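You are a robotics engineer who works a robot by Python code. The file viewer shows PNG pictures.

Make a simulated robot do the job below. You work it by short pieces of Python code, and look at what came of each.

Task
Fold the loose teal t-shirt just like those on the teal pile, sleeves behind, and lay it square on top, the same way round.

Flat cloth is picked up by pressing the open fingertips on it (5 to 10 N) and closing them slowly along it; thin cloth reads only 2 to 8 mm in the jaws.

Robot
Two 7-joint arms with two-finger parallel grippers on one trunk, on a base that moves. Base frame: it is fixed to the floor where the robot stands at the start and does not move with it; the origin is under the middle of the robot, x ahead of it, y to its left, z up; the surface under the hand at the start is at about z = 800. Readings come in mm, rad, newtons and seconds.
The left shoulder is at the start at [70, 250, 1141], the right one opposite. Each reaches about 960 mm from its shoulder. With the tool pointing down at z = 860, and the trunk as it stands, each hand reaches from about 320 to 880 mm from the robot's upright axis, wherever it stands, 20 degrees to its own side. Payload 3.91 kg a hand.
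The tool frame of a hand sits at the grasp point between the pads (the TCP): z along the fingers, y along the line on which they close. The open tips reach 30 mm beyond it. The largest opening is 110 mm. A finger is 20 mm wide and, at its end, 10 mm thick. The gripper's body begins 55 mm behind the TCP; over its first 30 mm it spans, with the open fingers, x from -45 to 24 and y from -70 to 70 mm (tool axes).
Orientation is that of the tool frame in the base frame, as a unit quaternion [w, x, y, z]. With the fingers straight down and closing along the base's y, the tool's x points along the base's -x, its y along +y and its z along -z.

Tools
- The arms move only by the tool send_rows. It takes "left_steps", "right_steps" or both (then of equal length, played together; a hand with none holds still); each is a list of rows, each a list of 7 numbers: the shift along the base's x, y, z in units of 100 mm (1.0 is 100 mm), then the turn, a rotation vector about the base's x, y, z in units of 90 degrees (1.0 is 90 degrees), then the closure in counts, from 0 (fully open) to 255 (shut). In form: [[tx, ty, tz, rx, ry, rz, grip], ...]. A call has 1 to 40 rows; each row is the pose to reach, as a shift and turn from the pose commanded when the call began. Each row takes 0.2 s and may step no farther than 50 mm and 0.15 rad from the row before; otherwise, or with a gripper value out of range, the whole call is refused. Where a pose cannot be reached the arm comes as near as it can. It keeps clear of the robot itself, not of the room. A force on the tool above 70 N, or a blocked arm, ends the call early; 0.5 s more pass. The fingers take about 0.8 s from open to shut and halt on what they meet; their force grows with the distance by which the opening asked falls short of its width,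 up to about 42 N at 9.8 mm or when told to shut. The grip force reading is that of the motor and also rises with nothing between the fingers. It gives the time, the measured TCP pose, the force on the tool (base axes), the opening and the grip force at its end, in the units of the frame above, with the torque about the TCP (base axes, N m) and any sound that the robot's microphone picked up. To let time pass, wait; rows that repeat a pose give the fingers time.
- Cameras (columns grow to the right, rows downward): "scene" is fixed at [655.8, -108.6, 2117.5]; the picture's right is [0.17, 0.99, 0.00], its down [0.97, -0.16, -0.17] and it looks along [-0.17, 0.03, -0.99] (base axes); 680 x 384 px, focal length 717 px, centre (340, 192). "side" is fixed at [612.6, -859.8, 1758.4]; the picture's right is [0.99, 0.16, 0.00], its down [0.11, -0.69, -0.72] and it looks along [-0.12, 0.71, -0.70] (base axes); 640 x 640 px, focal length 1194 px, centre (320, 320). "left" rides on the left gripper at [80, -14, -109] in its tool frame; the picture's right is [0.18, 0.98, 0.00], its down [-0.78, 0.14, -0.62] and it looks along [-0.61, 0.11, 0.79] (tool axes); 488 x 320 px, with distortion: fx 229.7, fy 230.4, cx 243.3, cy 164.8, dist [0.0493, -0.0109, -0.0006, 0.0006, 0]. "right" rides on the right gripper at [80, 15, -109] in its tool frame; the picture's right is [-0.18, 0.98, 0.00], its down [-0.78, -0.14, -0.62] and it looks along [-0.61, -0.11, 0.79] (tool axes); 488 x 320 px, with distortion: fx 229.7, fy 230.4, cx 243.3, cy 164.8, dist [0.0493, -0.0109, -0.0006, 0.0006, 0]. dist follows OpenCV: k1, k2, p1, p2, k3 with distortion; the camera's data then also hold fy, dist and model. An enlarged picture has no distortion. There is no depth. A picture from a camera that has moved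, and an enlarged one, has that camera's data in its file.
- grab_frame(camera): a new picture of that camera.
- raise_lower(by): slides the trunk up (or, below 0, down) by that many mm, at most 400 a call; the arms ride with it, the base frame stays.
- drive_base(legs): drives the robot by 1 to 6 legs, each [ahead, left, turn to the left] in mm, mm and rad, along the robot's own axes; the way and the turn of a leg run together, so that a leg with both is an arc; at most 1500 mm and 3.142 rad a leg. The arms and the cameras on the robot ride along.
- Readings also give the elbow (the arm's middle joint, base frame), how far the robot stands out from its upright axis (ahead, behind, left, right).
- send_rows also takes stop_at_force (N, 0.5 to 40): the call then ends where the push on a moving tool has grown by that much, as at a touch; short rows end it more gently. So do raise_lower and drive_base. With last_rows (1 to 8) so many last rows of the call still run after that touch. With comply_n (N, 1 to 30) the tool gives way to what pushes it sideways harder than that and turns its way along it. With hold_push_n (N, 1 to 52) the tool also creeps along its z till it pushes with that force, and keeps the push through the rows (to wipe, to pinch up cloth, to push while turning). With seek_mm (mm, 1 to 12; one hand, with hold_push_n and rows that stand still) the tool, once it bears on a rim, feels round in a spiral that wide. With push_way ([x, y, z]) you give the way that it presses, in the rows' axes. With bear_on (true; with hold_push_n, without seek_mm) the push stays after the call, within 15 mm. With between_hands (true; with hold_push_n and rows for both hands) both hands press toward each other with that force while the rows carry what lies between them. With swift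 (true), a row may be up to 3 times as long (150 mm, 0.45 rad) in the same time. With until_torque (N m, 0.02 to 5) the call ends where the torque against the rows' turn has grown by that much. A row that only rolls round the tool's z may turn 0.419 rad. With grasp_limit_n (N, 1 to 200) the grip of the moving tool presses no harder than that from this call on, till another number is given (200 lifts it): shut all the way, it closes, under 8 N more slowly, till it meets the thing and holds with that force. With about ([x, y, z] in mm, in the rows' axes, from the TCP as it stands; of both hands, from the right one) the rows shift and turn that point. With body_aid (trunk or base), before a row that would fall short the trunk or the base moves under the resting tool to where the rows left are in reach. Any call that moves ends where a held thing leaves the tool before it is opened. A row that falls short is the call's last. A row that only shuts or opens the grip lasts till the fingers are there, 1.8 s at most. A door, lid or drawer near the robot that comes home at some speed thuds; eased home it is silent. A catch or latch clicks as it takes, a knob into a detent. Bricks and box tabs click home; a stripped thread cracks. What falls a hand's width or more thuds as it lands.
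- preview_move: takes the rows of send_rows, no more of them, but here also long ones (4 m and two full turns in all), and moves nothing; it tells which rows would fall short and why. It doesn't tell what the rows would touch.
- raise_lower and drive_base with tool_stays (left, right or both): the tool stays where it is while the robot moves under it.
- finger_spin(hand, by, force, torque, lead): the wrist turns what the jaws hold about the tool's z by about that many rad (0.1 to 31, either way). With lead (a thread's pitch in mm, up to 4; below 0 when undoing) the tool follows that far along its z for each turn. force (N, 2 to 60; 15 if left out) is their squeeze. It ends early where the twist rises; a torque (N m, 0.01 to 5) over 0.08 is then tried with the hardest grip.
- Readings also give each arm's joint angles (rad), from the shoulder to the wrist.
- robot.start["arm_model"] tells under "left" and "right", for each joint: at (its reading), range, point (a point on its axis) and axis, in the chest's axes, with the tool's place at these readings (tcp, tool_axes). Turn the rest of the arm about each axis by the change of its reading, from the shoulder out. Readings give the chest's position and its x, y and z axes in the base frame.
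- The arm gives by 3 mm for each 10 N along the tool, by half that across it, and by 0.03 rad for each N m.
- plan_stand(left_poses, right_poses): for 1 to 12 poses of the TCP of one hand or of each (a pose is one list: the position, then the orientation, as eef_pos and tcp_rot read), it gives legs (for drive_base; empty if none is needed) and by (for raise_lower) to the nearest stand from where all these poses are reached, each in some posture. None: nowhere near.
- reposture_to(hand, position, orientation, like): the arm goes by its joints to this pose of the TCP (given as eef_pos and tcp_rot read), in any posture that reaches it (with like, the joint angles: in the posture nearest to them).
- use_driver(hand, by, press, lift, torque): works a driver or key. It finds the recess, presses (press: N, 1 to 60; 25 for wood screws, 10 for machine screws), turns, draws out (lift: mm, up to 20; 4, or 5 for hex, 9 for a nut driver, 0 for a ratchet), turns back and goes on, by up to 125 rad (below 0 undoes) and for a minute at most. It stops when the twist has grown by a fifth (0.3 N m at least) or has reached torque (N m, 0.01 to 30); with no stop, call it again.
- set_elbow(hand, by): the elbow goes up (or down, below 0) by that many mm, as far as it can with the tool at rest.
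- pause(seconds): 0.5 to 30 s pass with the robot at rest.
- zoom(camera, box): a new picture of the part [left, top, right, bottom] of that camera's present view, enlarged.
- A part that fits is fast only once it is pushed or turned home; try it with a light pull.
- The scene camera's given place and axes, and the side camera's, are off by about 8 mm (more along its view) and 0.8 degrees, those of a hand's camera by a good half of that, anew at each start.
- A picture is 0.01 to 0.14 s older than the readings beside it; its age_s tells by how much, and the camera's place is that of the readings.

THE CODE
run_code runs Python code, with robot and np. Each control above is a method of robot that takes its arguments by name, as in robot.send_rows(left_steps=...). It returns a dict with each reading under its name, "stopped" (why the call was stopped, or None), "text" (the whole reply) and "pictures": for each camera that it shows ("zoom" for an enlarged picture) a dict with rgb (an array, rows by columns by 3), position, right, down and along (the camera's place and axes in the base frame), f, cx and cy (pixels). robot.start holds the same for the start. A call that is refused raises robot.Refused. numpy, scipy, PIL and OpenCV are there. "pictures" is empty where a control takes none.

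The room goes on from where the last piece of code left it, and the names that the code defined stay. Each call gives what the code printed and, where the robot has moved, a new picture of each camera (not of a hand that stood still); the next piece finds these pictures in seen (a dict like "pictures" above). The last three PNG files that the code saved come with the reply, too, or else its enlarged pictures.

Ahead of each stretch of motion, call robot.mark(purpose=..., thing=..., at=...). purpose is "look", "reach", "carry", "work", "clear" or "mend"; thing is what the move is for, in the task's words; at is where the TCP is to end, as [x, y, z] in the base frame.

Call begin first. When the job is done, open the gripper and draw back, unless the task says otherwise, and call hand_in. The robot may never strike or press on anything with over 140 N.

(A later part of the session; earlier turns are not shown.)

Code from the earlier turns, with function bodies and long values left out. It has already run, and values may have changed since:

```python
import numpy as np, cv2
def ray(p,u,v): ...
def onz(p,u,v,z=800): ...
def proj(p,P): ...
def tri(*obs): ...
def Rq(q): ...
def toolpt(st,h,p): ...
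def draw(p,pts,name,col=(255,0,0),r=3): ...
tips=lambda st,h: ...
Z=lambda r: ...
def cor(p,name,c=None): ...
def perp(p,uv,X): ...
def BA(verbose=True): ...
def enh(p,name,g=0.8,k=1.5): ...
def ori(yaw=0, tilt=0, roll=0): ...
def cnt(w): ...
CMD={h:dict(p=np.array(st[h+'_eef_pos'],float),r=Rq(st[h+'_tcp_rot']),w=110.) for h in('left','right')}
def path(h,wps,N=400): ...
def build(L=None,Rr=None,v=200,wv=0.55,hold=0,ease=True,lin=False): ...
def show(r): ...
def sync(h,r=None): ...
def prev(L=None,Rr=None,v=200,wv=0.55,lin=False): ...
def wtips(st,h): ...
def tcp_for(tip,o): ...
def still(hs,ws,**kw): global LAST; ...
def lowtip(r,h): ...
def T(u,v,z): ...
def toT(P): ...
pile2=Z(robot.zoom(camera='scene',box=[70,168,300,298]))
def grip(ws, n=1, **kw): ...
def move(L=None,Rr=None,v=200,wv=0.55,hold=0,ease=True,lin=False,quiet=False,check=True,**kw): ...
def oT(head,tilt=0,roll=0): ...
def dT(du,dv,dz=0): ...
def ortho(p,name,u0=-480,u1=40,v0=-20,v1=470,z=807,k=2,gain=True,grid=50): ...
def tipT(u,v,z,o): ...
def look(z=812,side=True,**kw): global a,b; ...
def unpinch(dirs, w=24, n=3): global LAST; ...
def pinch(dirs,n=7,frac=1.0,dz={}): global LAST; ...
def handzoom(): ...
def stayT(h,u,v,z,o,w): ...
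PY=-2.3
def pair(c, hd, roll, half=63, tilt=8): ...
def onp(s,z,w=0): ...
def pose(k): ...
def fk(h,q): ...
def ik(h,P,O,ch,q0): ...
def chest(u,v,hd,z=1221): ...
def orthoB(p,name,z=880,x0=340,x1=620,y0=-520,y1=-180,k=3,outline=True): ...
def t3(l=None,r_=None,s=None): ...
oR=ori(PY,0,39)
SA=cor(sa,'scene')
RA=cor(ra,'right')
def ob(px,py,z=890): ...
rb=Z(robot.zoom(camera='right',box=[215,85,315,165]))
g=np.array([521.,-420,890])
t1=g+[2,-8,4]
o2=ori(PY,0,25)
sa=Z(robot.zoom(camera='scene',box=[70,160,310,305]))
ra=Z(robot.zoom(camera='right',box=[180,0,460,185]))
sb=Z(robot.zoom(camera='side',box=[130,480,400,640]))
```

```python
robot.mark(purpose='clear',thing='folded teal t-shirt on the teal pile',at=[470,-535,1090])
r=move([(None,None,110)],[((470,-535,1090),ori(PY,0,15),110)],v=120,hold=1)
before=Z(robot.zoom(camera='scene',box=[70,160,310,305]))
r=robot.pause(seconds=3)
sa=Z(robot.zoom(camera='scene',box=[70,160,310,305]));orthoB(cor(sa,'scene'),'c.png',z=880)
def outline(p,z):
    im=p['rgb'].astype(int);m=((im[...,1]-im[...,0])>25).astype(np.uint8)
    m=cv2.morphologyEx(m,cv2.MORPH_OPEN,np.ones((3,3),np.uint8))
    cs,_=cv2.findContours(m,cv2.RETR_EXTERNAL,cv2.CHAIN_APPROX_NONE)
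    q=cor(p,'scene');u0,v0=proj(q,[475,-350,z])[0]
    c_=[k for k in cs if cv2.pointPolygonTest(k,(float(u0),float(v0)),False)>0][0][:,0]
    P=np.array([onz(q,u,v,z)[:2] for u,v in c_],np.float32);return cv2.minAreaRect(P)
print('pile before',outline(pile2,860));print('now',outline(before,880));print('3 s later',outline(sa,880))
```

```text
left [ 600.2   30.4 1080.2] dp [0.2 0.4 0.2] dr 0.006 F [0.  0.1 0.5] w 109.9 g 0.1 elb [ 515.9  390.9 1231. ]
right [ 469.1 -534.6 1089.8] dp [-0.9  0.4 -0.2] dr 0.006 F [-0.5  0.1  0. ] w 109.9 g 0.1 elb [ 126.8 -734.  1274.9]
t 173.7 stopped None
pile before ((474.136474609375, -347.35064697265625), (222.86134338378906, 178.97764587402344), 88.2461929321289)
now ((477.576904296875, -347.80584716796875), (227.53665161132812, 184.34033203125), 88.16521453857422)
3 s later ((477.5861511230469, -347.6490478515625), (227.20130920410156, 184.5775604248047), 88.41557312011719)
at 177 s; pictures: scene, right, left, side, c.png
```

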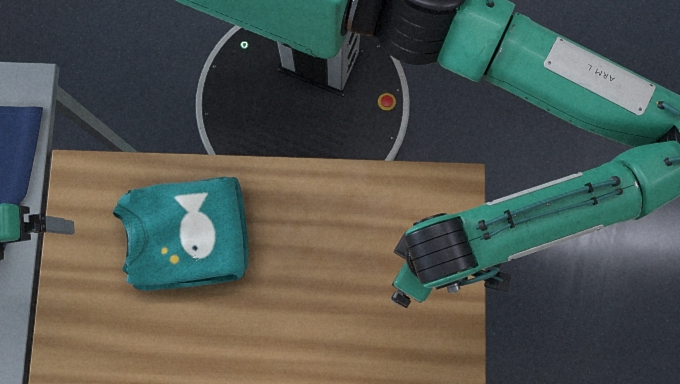

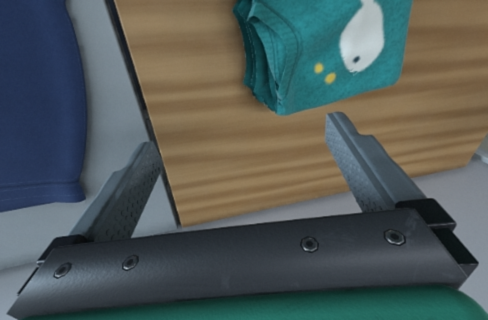

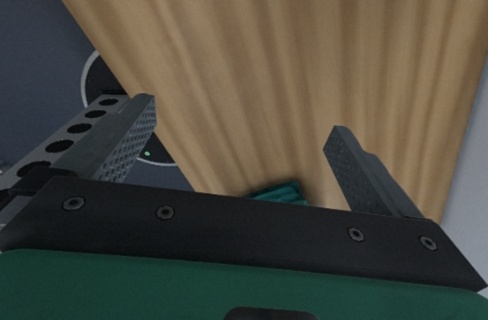

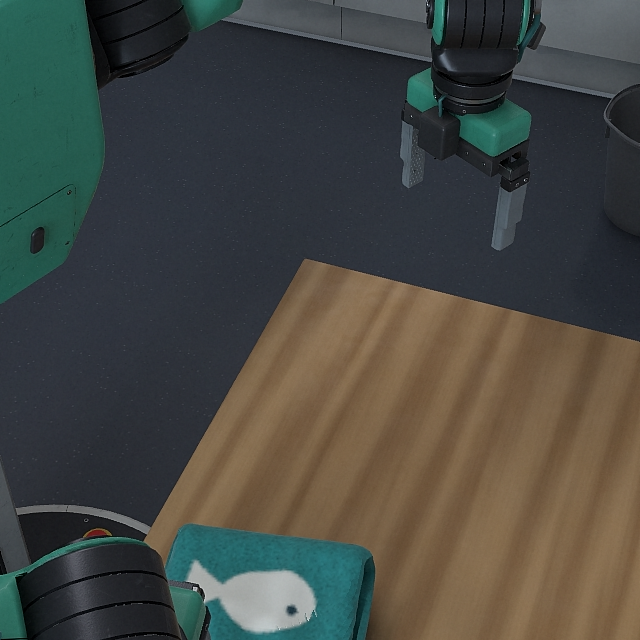

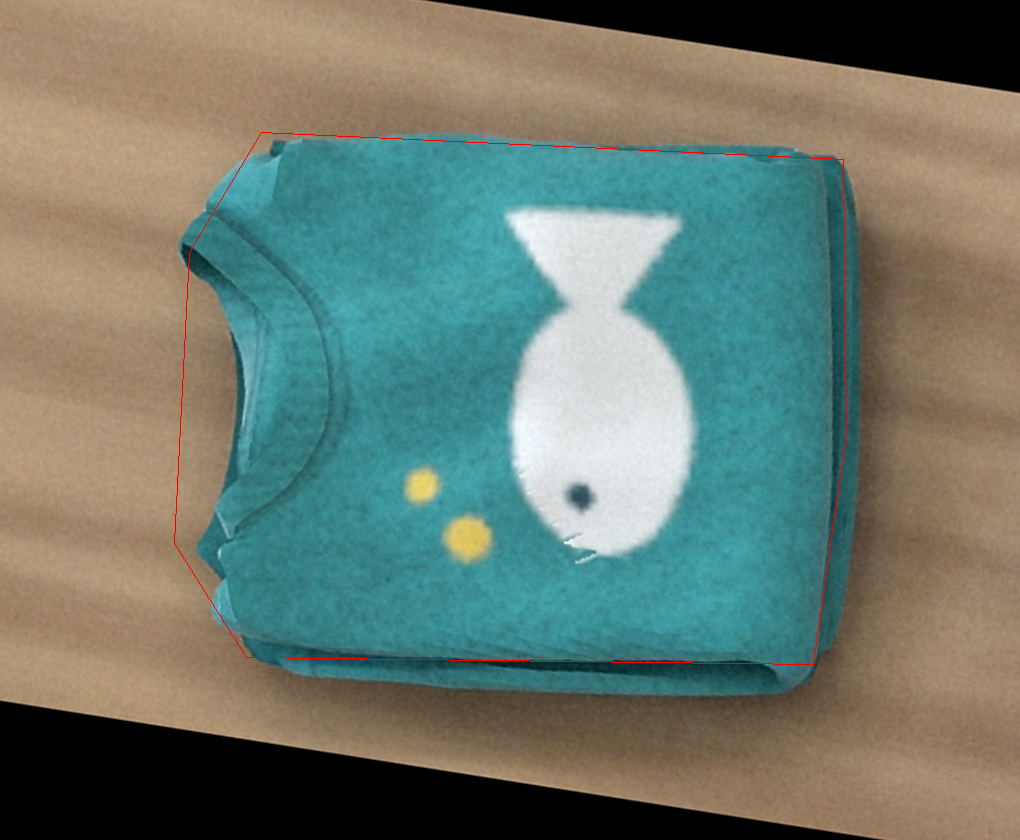

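Request:
hand_in()

```text
Handed in.
```

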